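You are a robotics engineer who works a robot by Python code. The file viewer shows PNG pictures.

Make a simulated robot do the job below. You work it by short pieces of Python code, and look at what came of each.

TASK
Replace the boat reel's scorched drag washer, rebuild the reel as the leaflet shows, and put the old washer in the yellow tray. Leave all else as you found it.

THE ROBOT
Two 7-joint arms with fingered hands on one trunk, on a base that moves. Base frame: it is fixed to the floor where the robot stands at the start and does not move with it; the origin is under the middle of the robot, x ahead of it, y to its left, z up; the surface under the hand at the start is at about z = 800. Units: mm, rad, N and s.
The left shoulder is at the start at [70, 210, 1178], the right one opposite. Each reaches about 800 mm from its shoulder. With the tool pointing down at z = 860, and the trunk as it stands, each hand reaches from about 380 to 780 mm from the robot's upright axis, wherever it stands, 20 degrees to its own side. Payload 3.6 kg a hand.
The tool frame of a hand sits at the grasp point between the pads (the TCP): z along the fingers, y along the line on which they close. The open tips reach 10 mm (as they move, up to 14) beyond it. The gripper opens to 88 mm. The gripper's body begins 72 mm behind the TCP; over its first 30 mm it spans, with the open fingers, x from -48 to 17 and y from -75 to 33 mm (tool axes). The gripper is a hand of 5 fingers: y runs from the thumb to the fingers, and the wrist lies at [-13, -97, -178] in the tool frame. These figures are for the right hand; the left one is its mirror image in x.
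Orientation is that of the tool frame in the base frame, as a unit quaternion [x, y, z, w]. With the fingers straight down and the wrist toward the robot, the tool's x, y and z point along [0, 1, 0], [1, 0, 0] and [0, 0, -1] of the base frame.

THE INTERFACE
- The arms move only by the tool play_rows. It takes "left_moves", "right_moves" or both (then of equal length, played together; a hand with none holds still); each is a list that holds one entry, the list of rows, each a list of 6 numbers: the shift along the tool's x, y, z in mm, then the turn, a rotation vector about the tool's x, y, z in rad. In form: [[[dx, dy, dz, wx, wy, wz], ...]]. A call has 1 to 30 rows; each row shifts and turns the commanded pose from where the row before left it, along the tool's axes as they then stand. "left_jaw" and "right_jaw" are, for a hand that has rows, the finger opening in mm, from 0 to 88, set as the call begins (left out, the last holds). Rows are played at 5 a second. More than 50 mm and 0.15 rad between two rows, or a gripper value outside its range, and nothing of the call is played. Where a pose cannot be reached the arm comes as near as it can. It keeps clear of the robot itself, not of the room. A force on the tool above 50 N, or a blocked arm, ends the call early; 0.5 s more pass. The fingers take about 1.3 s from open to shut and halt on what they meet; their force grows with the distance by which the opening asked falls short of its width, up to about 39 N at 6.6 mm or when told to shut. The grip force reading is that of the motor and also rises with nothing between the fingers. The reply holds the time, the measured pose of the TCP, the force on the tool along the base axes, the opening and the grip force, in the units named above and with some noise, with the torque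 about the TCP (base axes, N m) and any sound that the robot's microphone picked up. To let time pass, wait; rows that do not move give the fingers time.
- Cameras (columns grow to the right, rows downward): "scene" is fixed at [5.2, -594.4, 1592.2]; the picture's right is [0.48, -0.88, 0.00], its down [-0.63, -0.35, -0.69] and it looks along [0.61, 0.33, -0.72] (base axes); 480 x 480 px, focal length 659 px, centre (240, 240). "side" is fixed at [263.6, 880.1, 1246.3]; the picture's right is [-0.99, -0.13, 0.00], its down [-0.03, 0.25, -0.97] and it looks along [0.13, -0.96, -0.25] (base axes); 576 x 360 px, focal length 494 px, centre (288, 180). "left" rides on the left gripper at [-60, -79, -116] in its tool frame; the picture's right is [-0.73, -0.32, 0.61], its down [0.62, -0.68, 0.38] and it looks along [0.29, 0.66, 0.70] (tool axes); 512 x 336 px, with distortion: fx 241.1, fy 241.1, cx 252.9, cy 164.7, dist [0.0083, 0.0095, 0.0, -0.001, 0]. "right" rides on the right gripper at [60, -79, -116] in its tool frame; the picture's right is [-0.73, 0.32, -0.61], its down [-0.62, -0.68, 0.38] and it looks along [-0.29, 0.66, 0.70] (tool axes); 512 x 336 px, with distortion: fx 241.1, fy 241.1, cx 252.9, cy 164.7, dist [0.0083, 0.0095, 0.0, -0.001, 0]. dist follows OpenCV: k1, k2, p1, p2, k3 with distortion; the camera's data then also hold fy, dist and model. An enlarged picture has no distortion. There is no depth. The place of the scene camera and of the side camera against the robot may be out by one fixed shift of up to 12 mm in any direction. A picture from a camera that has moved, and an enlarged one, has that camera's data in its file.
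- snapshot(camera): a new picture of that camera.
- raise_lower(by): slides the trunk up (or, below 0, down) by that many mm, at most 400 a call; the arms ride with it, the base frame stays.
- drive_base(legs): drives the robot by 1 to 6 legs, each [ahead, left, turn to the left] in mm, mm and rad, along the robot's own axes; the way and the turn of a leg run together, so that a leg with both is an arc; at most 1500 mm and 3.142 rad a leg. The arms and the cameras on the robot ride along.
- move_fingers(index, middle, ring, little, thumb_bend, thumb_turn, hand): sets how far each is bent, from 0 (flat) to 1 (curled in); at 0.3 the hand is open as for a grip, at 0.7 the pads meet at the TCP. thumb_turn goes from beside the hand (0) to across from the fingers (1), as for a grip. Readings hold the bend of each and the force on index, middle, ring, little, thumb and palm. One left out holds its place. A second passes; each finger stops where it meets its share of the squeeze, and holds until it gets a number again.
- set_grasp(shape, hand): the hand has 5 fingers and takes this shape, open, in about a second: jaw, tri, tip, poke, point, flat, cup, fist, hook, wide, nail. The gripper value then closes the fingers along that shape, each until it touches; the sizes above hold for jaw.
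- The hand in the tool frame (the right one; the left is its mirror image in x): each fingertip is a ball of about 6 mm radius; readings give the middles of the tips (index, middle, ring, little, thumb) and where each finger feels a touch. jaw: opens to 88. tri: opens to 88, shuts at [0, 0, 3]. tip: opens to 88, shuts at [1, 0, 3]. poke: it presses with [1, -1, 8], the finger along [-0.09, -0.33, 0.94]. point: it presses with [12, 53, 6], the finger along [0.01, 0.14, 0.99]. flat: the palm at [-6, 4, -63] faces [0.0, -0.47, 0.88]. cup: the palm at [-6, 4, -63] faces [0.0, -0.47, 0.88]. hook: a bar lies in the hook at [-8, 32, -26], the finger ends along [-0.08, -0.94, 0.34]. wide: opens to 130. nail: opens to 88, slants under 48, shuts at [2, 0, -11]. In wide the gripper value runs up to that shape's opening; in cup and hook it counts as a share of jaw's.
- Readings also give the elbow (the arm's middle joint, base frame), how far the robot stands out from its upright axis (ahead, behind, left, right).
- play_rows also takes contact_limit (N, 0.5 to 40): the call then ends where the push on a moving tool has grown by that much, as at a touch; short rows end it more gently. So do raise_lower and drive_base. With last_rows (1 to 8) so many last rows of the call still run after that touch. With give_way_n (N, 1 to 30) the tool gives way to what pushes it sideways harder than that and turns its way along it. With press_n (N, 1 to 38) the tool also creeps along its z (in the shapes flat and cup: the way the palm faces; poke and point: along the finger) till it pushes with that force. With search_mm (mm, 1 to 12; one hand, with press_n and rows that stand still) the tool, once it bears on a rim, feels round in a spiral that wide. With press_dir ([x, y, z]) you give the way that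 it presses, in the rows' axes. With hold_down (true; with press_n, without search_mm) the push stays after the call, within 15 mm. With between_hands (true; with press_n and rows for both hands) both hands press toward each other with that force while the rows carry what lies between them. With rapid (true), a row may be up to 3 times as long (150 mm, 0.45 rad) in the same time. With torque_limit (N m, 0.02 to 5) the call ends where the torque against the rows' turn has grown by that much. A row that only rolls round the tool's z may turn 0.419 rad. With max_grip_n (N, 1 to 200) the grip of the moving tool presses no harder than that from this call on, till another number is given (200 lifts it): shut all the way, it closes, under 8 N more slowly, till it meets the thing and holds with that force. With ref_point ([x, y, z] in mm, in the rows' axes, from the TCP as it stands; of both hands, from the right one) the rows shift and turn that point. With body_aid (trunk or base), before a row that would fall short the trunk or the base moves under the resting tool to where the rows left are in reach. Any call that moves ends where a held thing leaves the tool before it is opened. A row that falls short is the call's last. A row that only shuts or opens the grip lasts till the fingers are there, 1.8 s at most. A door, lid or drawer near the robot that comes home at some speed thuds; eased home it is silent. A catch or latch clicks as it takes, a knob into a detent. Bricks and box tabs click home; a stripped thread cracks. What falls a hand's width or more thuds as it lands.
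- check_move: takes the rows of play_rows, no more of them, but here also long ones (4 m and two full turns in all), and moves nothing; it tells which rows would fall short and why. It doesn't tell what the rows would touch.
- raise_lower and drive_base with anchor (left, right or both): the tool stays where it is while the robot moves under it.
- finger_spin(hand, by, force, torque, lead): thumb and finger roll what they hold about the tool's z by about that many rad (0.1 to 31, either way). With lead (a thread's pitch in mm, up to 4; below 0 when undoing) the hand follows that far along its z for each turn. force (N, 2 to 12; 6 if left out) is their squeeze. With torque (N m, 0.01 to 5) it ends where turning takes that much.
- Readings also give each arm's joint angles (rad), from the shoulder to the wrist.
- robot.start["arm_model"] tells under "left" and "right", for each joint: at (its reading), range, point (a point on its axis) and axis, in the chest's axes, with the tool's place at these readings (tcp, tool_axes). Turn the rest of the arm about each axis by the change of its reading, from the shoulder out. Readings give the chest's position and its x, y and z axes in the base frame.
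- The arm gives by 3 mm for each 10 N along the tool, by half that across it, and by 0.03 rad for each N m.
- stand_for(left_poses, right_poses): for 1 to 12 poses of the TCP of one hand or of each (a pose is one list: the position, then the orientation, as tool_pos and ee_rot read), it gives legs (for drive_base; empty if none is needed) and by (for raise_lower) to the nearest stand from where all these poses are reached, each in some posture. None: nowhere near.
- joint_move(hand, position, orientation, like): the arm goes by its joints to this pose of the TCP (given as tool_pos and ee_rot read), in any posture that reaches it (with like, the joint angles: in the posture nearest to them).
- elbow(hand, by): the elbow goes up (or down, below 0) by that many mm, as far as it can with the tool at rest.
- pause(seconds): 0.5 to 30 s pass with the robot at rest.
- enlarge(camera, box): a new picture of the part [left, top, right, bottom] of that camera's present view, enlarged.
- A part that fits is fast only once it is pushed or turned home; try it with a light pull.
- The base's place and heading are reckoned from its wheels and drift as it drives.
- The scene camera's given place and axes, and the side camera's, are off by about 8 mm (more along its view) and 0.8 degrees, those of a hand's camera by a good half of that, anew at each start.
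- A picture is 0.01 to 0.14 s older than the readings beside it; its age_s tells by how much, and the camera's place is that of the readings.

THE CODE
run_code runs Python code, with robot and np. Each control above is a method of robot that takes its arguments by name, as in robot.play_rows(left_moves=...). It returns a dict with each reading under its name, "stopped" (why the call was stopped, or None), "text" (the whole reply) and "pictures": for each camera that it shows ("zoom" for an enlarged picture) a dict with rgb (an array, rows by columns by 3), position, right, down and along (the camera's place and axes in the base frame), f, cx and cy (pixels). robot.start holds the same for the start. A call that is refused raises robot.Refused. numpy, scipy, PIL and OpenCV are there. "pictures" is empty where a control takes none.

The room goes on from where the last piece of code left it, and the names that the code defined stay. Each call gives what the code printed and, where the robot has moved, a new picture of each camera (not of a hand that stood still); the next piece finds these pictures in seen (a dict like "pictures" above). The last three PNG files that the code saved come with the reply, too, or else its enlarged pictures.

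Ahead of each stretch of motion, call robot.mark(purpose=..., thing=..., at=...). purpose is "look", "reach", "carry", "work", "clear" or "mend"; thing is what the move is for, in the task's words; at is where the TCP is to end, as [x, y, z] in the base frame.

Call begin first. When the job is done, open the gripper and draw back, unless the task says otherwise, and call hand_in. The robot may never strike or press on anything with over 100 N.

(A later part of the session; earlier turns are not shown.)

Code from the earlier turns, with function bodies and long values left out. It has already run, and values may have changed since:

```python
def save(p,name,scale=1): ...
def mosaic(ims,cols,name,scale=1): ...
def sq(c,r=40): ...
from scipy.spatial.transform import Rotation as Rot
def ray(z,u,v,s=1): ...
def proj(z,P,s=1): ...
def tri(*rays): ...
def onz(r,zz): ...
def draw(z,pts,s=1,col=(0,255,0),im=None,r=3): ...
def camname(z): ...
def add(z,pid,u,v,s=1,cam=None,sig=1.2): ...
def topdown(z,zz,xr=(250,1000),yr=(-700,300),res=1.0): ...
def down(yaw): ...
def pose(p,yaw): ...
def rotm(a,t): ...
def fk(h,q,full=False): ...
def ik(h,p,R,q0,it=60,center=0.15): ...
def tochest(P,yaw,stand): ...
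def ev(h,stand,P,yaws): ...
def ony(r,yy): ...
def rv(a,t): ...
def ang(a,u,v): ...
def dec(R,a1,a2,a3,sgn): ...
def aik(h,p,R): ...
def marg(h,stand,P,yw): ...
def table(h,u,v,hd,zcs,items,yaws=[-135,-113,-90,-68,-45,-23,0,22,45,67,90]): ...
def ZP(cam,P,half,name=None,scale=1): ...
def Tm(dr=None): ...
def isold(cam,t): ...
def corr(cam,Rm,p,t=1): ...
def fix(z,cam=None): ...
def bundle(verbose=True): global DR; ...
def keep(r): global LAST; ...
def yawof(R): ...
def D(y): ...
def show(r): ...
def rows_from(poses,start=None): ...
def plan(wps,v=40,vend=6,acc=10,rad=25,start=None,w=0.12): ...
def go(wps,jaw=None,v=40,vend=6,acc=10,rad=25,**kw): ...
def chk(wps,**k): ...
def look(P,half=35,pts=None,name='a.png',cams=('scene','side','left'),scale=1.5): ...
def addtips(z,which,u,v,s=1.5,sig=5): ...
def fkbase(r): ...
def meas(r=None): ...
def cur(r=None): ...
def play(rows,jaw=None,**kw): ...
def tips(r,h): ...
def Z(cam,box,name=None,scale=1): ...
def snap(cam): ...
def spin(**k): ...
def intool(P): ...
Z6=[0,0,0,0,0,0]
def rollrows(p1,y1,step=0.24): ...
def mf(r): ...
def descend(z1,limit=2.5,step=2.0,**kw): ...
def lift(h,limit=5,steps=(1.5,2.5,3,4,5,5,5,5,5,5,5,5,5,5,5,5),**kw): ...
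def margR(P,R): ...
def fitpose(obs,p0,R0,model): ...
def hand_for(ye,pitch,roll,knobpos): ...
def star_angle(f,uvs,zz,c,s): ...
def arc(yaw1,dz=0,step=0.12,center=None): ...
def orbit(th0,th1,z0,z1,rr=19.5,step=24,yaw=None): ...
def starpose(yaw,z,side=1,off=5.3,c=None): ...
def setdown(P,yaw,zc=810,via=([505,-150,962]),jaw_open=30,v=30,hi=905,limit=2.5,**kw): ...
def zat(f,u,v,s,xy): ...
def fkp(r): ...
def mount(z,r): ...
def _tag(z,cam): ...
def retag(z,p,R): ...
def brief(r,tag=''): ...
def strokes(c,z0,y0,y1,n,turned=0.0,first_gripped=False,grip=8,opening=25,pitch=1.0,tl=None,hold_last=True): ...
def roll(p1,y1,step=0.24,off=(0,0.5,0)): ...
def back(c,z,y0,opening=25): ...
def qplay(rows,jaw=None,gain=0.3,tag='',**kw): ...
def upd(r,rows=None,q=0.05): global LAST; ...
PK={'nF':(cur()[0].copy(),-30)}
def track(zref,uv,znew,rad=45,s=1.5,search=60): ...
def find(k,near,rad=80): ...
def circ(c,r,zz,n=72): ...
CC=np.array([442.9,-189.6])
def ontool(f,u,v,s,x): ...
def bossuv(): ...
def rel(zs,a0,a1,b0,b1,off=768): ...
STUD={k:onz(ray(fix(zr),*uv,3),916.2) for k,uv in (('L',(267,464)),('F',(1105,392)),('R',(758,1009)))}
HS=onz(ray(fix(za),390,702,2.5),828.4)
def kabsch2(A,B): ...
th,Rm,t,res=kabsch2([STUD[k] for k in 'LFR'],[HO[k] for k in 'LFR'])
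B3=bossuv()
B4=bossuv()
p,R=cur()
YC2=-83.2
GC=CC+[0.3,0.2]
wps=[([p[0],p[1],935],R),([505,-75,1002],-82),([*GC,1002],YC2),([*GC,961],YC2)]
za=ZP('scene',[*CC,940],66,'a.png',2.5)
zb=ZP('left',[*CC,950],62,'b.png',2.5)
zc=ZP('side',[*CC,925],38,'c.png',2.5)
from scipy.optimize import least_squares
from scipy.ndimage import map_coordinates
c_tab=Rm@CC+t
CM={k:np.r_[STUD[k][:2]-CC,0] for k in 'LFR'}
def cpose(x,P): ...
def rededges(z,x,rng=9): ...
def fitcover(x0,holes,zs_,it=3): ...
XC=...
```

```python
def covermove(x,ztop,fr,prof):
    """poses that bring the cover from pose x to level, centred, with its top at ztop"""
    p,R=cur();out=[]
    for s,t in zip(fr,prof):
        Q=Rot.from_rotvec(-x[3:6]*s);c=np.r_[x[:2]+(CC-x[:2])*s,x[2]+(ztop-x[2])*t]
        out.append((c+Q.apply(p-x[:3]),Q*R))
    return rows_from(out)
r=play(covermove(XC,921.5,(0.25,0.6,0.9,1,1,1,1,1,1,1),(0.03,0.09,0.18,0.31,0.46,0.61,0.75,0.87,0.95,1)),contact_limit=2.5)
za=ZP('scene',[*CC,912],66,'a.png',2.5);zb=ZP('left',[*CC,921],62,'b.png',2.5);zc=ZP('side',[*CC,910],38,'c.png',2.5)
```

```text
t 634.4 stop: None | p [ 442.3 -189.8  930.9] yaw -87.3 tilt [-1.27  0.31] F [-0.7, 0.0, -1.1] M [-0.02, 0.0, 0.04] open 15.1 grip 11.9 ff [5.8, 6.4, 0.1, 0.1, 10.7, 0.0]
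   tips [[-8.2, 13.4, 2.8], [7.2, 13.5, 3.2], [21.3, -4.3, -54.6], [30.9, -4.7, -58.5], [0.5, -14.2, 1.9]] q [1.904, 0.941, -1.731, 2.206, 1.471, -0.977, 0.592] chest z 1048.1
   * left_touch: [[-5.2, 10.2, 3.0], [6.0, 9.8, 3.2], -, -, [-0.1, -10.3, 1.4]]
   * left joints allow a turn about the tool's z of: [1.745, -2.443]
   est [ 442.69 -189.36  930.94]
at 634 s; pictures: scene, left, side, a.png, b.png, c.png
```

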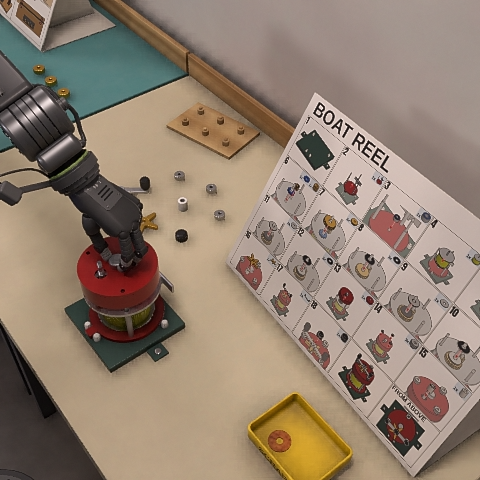

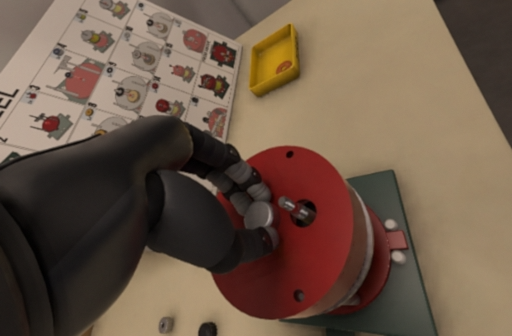

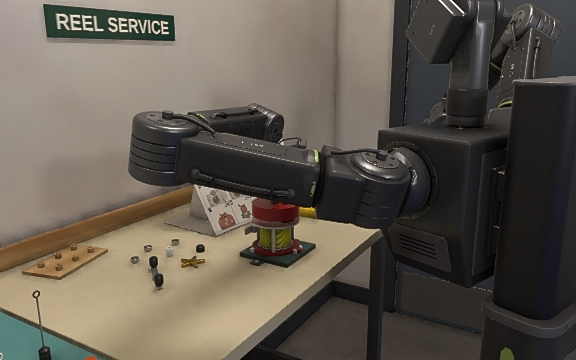

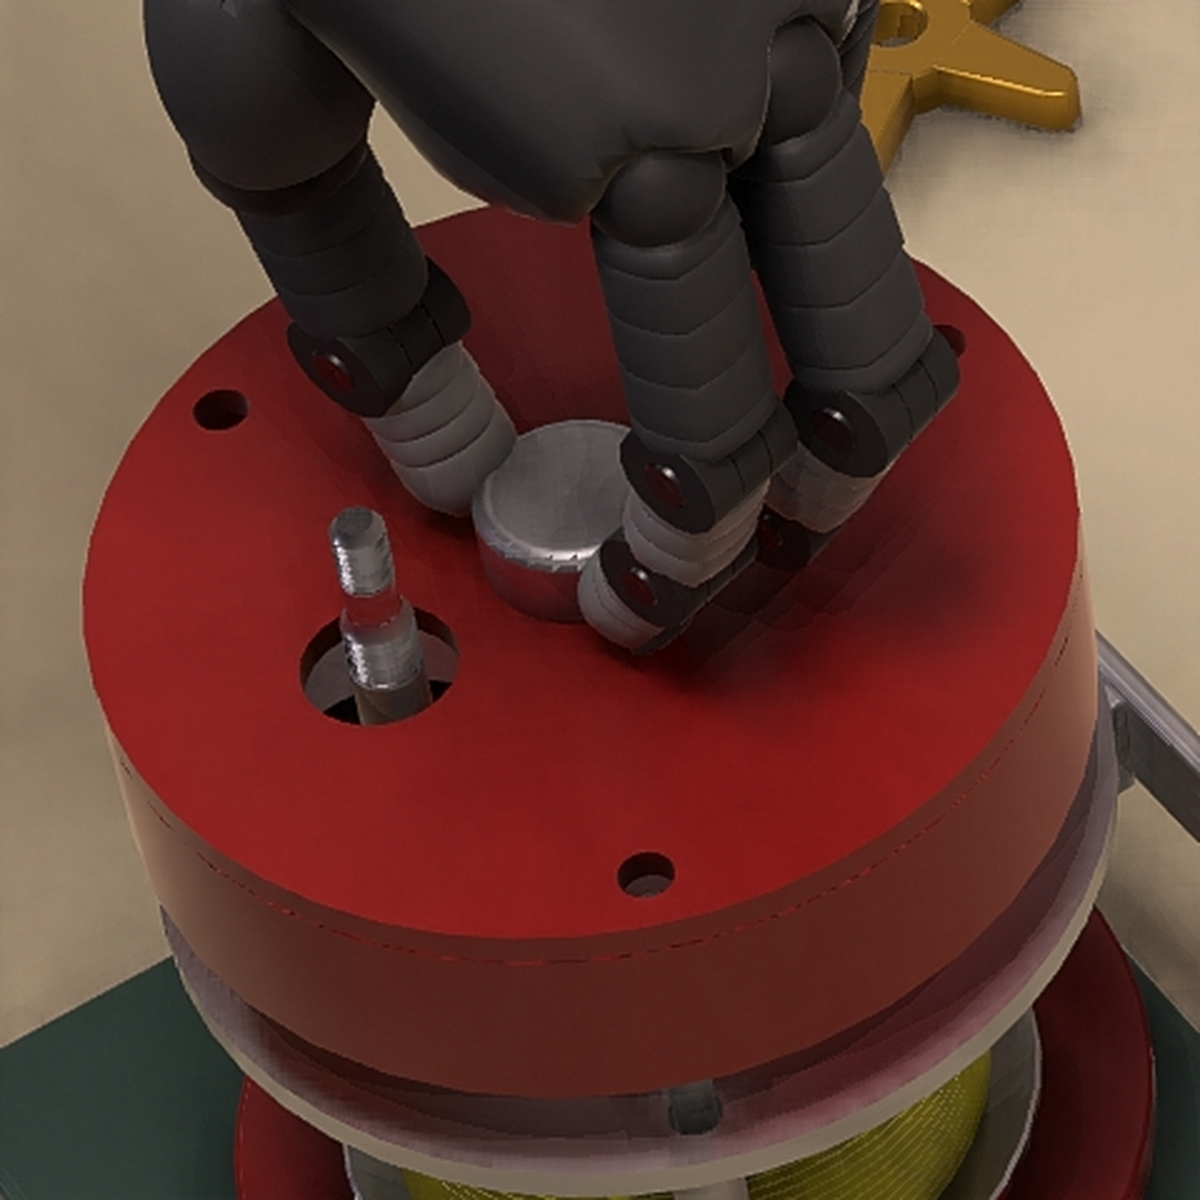

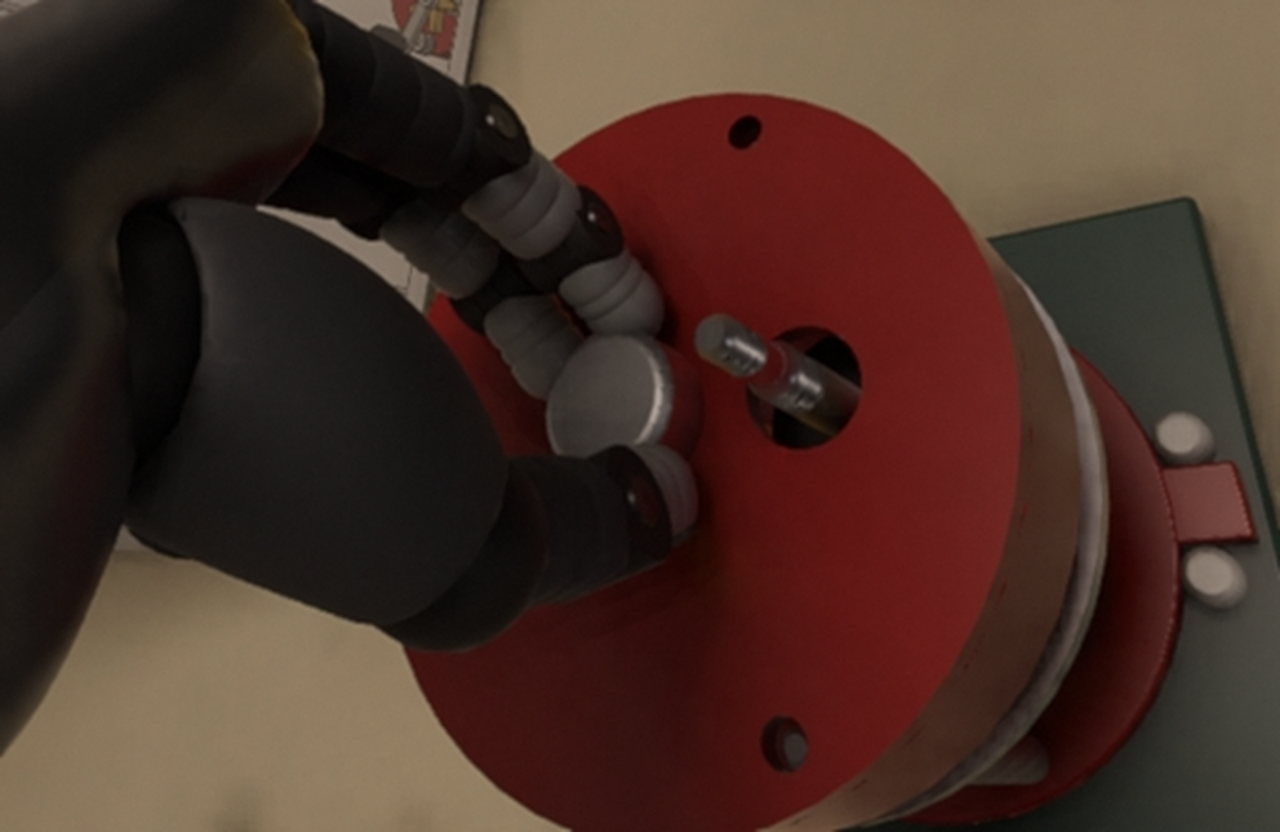

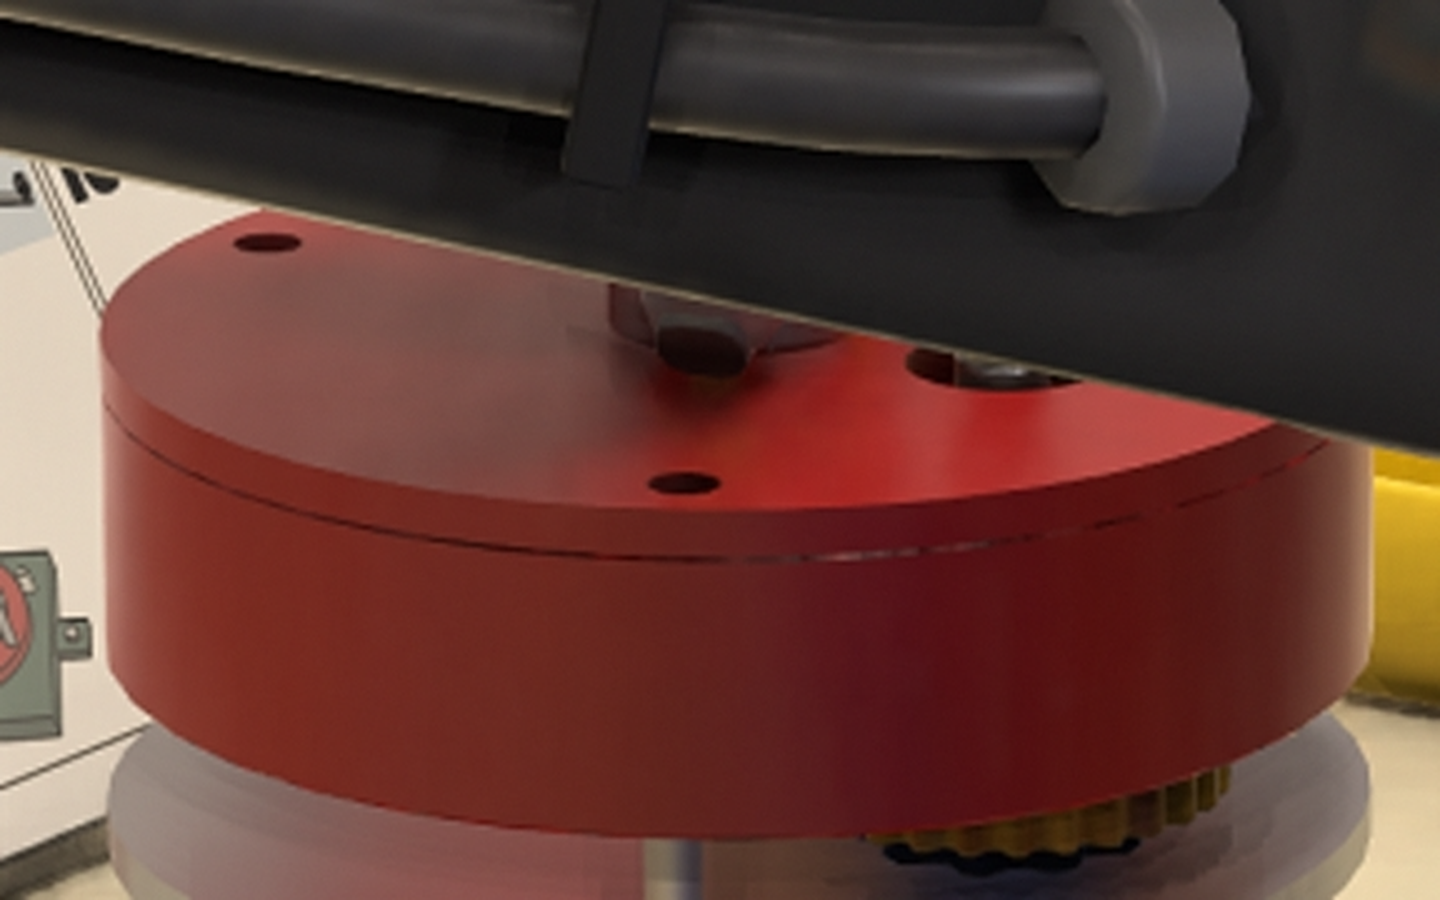

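```python
XC=fitcover(np.r_[CC,921.5,0,0,0],[(za,'L',(221,410),2.5),(za,'R',(647,875),2.5),(za,'S',(380,665),2.5),(zb,'R',(745,131),2.5),(zb,'L',(784,743),2.5),(zb,'S',(804,387),2.5),(zc,'L',(685,483),2.5),(zc,'F',(267,242),2.5)],[za,zb,zc])
print('L stud by side cam',onz(ray(fix(zc),672,860,2.5),888)[:2] , [ (lambda o,d:(o+d*(STUD['L'][1]-o[1])/d[1]))(*ray(fix(zc),672,860,2.5))])
```

```text
edges [20, 17, 14] rms 0.16 pos [ 442.34 -188.94  921.05] off [-0.56  0.66] rot deg [ 0.16 -0.23  0.37] handcam shift [-0.28  0.08  0.52]
   L [-0.86  0.65  4.97]
   F [-0.44  0.94  4.97]
   R [-0.35  0.44  4.62]
L stud by side cam [ 441.7  -144.53] [array([ 441.49, -143.09,  888.5 ])]
at 634 s; pictures: none, as the robot has not moved
```

```python
robot.mark(purpose='carry',thing='red cover',at=[*CC,917.5])
prof=np.array([0.3,1.0,2,3,4,5.2,6.6,8,9.4,10.8,12,13,13.8,14.5])/14.5
r=play(covermove(XC,XC[2]-14.5,(0.6,1)+(1,)*12,prof),contact_limit=2.6)
za=ZP('scene',[*CC,902],66,'a.png',2.5);zc=ZP('side',[*CC,898],38,'c.png',2.5)
```

```text
t 636.5 stop: stopped in row 8 (left hand): the force on the tool changed by as much as was asked; the commanded pose now lies on the row's line, as far along as the tool got | p [ 443.6 -189.4  927.7] yaw -87.7 tilt [-1.27  0.32] F [1.2, 1.4, -0.2] M [0.03, -0.02, -0.03] open 15.2 grip 11.7 ff [5.6, 5.5, 0.1, 0.0, 11.4, 0.1]
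   tips [[-7.9, 11.9, 2.7], [8.0, 12.1, 2.5], [21.3, -4.3, -54.6], [30.9, -4.7, -58.5], [0.5, -14.2, 1.9]] q [1.894, 0.937, -1.731, 2.199, 1.471, -0.972, 0.578] chest z 1048.0
   * left_touch: [[-5.6, 9.8, 2.8], [6.6, 10.1, 3.4], -, -, [-0.5, -10.7, 3.3]]
   * left joints allow a turn about the tool's z of: [1.745, -2.443]
   * stopped in row 8 (left hand): the force on the tool changed by as much as was asked; the commanded pose now lies on the row's line, as far along as the tool got
   est [ 443.6 -189.4  927.7]
at 636 s; pictures: scene, left, side, a.png, c.png
```

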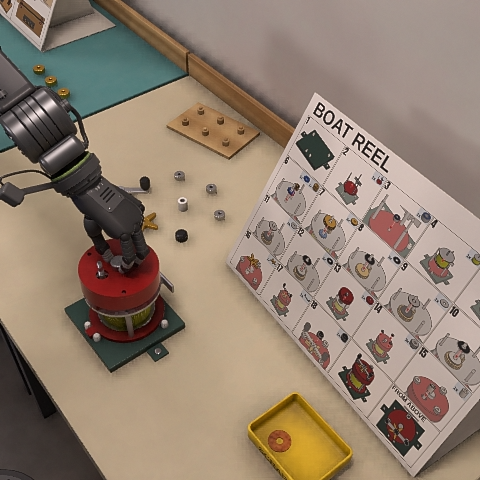

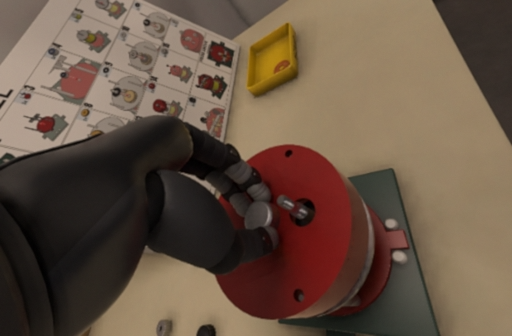

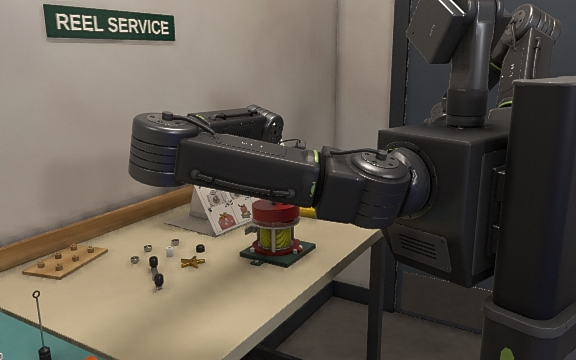

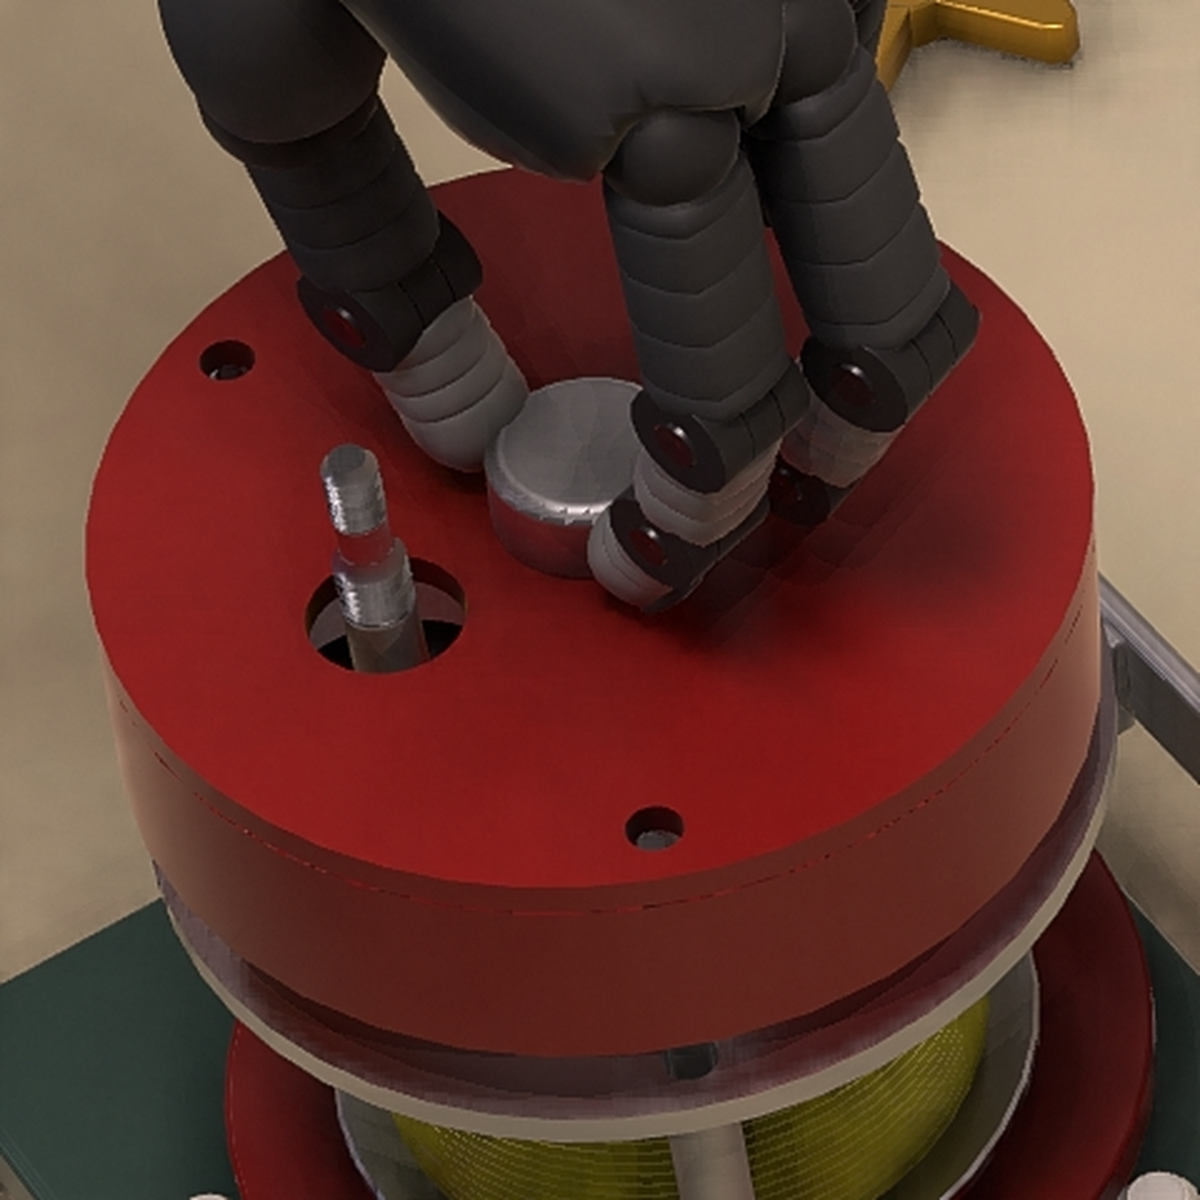

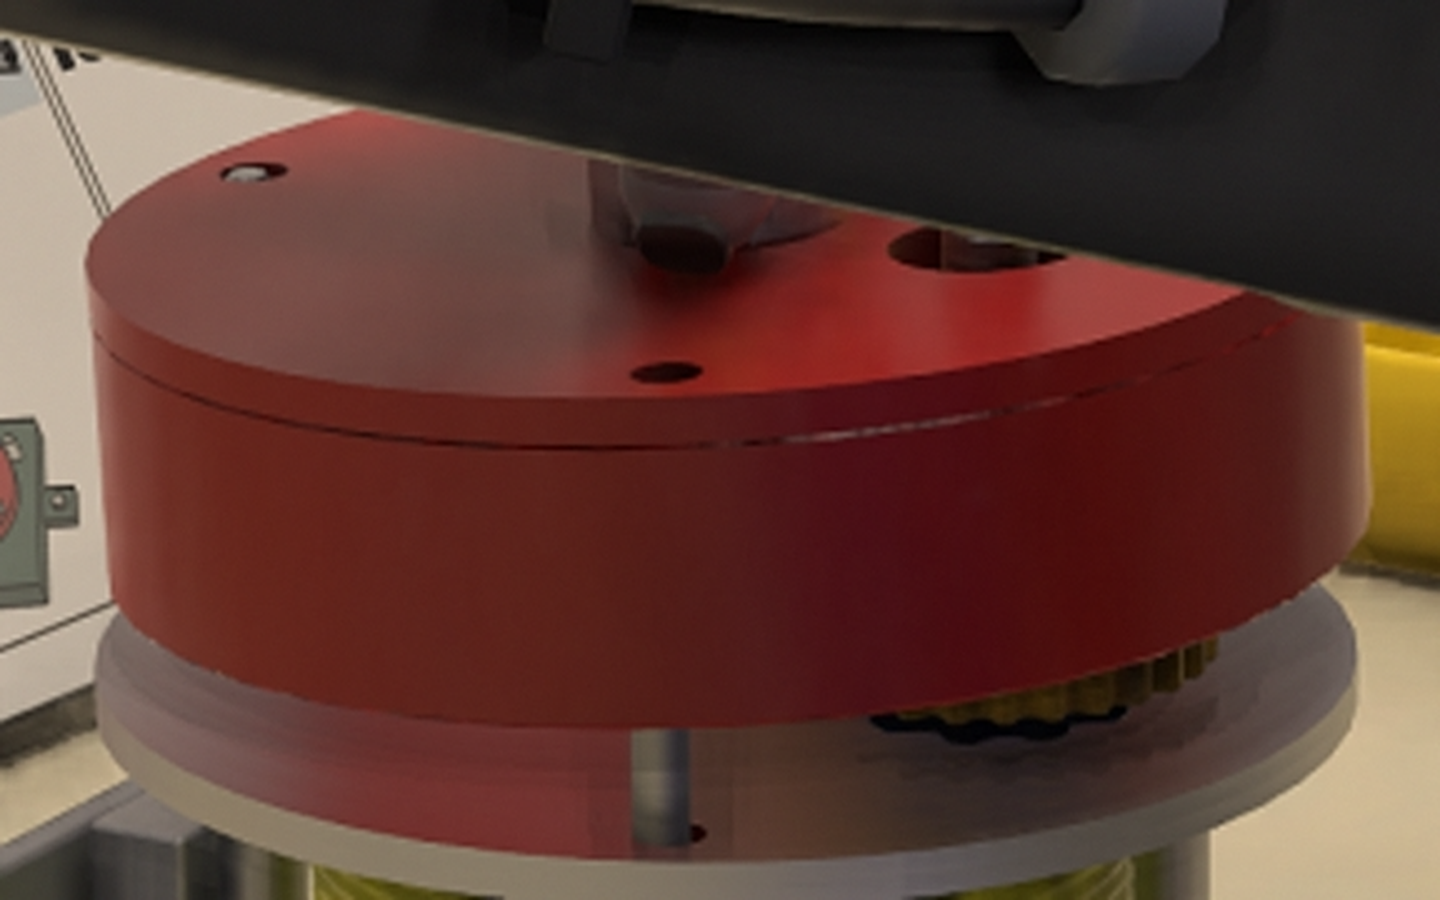

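```python
XC=fitcover(np.r_[CC,918.5,0,0.03,0],[(za,'L',(228,360),2.5),(za,'R',(654,828),2.5),(za,'S',(386,614),2.5),(zc,'L',(667,373),2.5),(zc,'F',(254,171),2.5)],[za,zc])
ims=[]
for cam,k,hf in (('scene','L',7),('scene','R',7),('left','L',7),('left','R',7),('side','F',7),('side','L',7)):
    z=ZP(cam,cpose(XC,CM[k]),hf);f=fix(z)
    im=draw(f,circ(STUD[k],1.4,916.2,16),1,(0,255,0),r=1.5);ims.append(im)
mosaic(ims,3,'a.png',1)
```

```text
edges [20, 9] rms 0.11 pos [ 442.82 -190.2   917.89] off [-0.08 -0.6 ] rot deg [1.11 3.12 0.25] handcam shift [0. 0. 0.]
   L [-0.25 -0.62  2.7 ]
   F [-0.07 -0.39 -1.02]
   R [ 0.1  -0.76  2.95]
at 636 s; pictures: a.png
```

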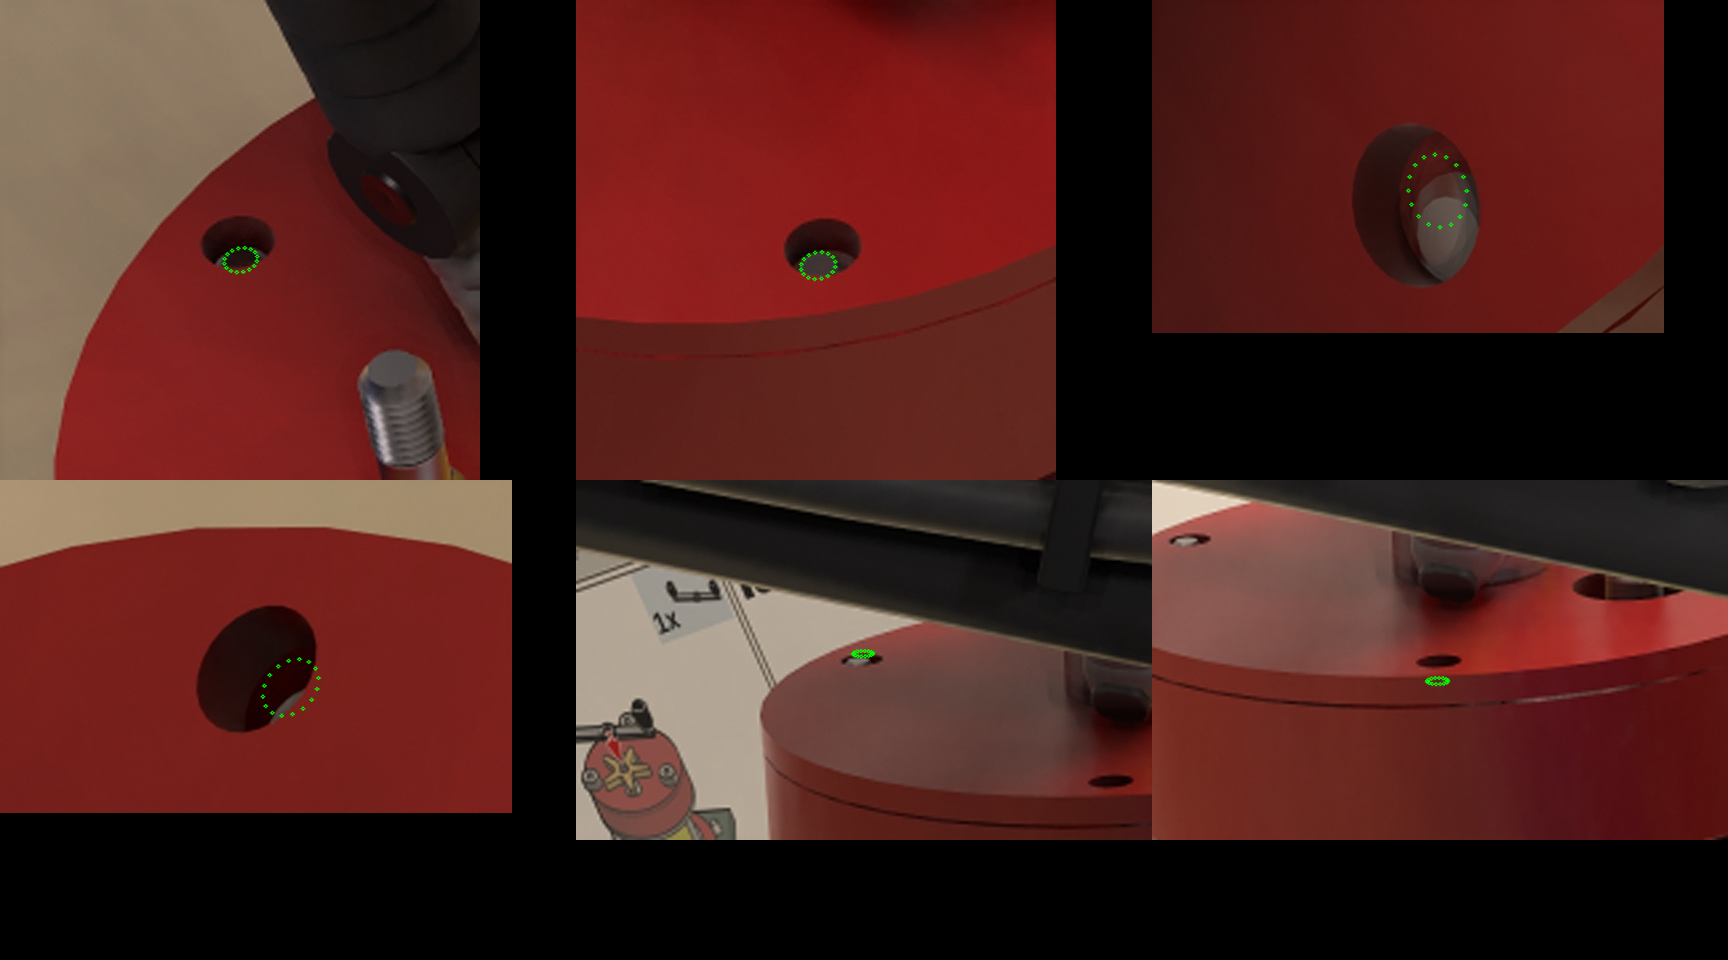

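```python
def shiftcover(d,rot,piv,prof):
    p,R=cur();out=[]
    for s,dz in prof:
        Q=Rot.from_rotvec(np.array(rot)*s);out.append((piv+Q.apply(p-piv)+np.r_[np.array(d)*s,-dz],Q*R))
    return rows_from(out)
piv=np.r_[(STUD['L'][:2]+STUD['R'][:2])/2,916]
r=play(shiftcover([0.6,1.0],-XC[3:6]*0.55,piv,[(0.4,-0.3),(0.8,-0.3),(1,0),(1,0.7),(1,1.5),(1,2.5),(1,3.7),(1,5),(1,6.5),(1,8),(1,9.3),(1,10.4),(1,11.3),(1,12)]),contact_limit=2.6)
za=ZP('scene',[*CC,902],66,'a.png',2.5);zc=ZP('side',[*CC,898],38,'c.png',2.5)
```

```text
t 639.4 stop: None | p [ 443.3 -189.8  917. ] yaw -87.7 tilt [ 0.24 -0.45] F [0.6, 0.3, 0.8] M [-0.01, -0.03, 0.01] open 15.0 grip 12.0 ff [5.2, 5.7, 0.1, 0.1, 10.4, 0.0]
   tips [[-7.9, 11.9, 2.7], [8.0, 12.1, 2.5], [21.3, -4.3, -54.6], [30.9, -4.7, -58.5], [0.9, -14.6, 2.3]] q [1.874, 0.941, -1.745, 2.225, 1.395, -0.96, 0.611] chest z 1048.1
   * left_touch: [[-5.1, 10.3, 2.6], [5.9, 9.5, 3.3], -, -, [-0.4, -10.9, 2.8]]
   * left joints allow a turn about the tool's z of: [1.92, -2.443]
   est [ 443.58 -189.01  916.64]
at 639 s; pictures: scene, left, side, a.png, c.png
```

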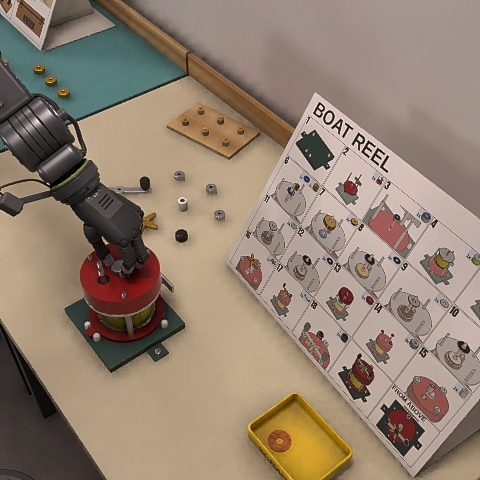

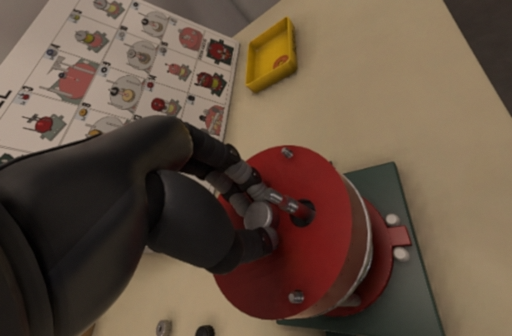

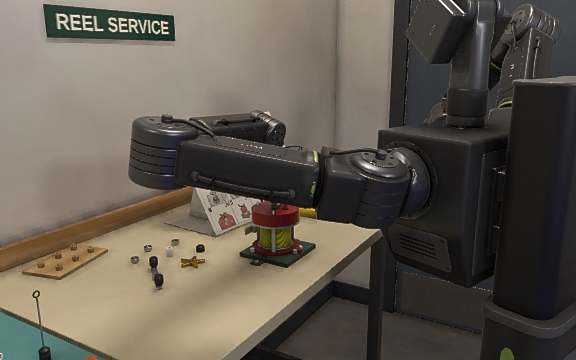

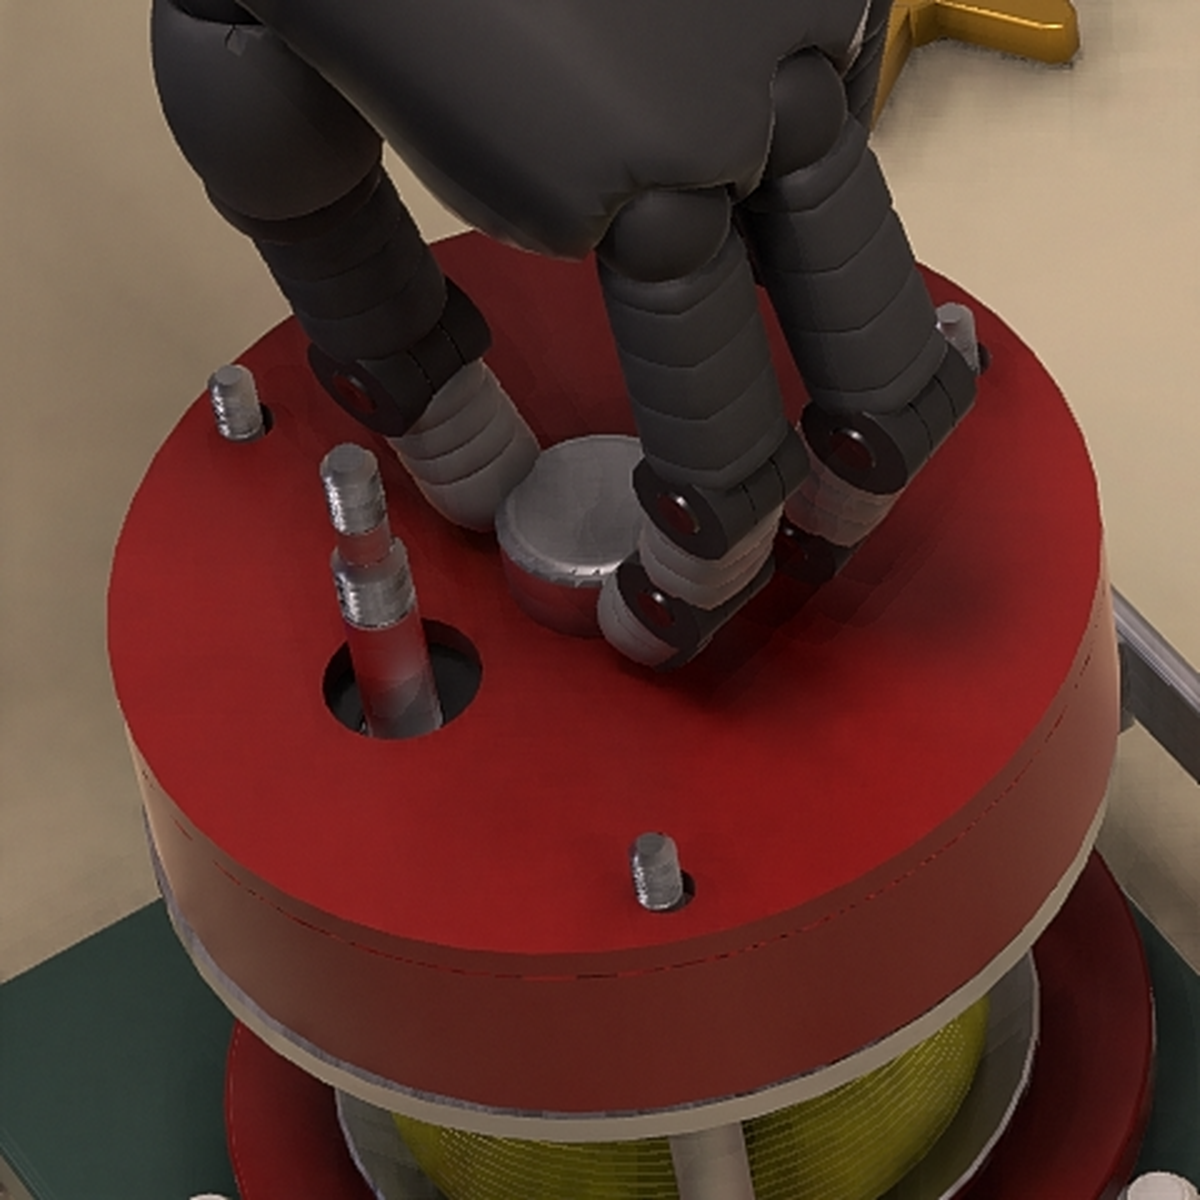

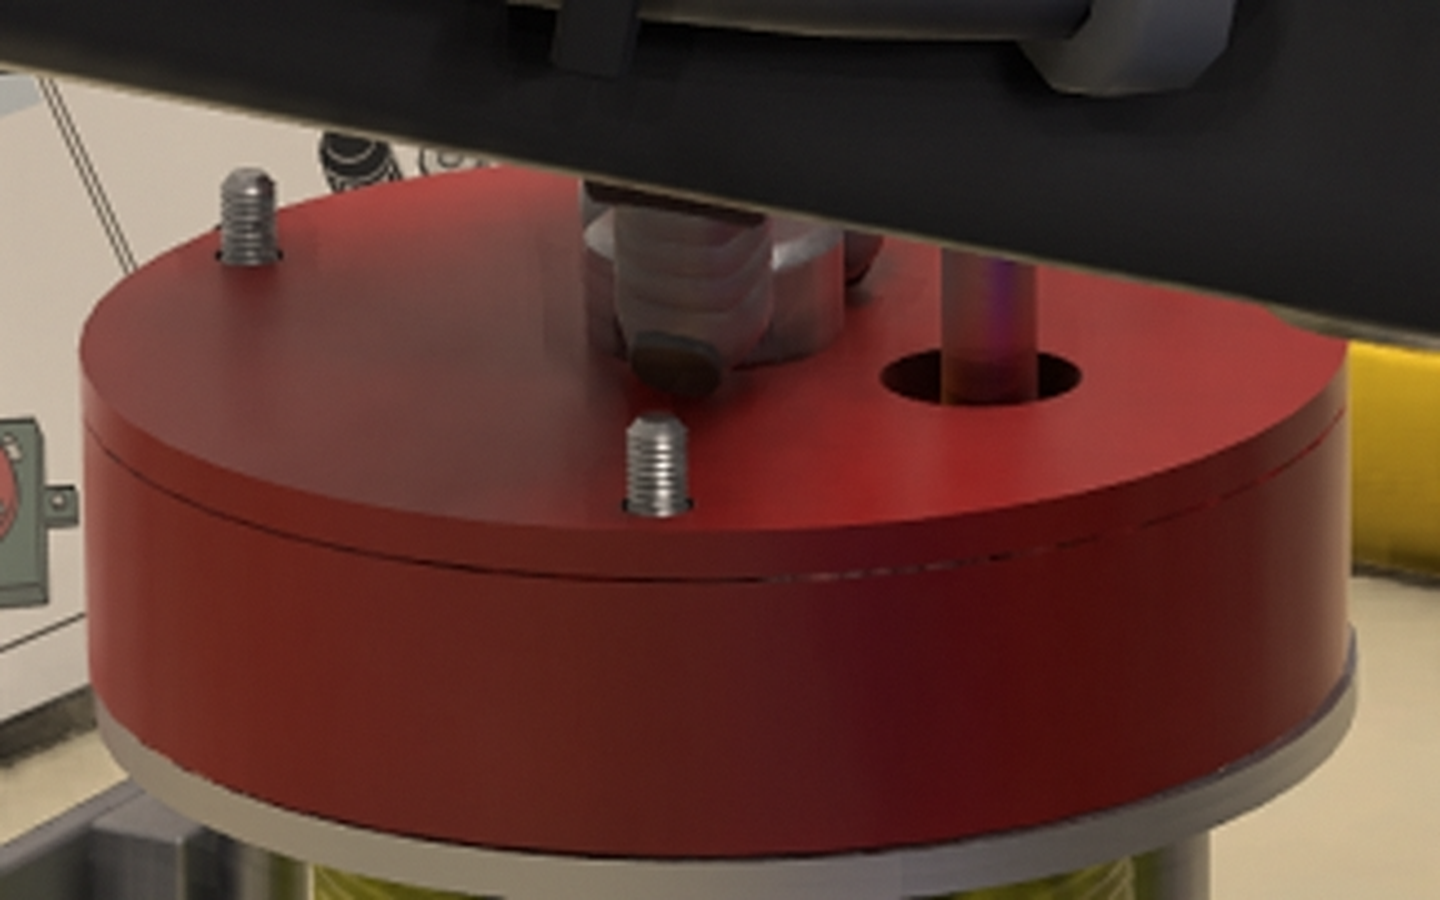

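```python
robot.mark(purpose='clear',thing='red cover',at=[*CC,965])
r=qplay([[0,0,-0.3,0,0,0],Z6],jaw=31,tag='open')
NP={'F':PK['nFc'][0][:2].copy()}
GNt=lambda c,yw:(np.r_[c,0]-D(yw).apply([0,0.6,0]))[:2]
g=GNt(NP['F'],-30);p,R=cur()
robot.mark(purpose='reach',thing='front thumb nut',at=[*g,810.3])
r=go([([p[0],p[1],950],R),([520,-190,955],-60),([*g,870],-30),([*g,822],-30)],jaw=27,v=34,acc=8,vend=4,rad=25)
zs=look([*NP['F'],812],22,pts=[[*NP['F'],812.4]],cams=('scene','left'))
zr=ZP('scene',[445,-190,900],68,'b.png',2.5)
```

```text
open t 641.3 p [ 445.2 -189.1  916.1] yaw -88 F [-0.1  1.   0.6] Mz -0.02 open 26.4 ff [1.5, 2.1, 4.9]  
t 645.1 stop: None | p [ 686.5 -211.1  821.1] yaw -30.2 tilt [-0.47  0.13] F [0.2, -0.3, 0.7] M [0.02, -0.01, 0.0] open 27.2 grip 0.1 ff [0.1, 0.0, 0.0, 0.1, 0.1, 0.0]
   tips [[-7.0, 19.4, 3.2], [7.8, 18.9, 3.4], [20.9, -5.3, -46.7], [30.7, -7.4, -51.2], [-0.1, -19.6, 1.8]] q [1.689, 0.78, -1.899, 1.539, 1.052, -1.018, 1.213] chest z 1048.6
   * left joints allow a turn about the tool's z of: [1.745, -1.222]
   est [ 686.97 -209.69  821.56]
at 645 s; pictures: scene, left, side, a.png, b.png
```

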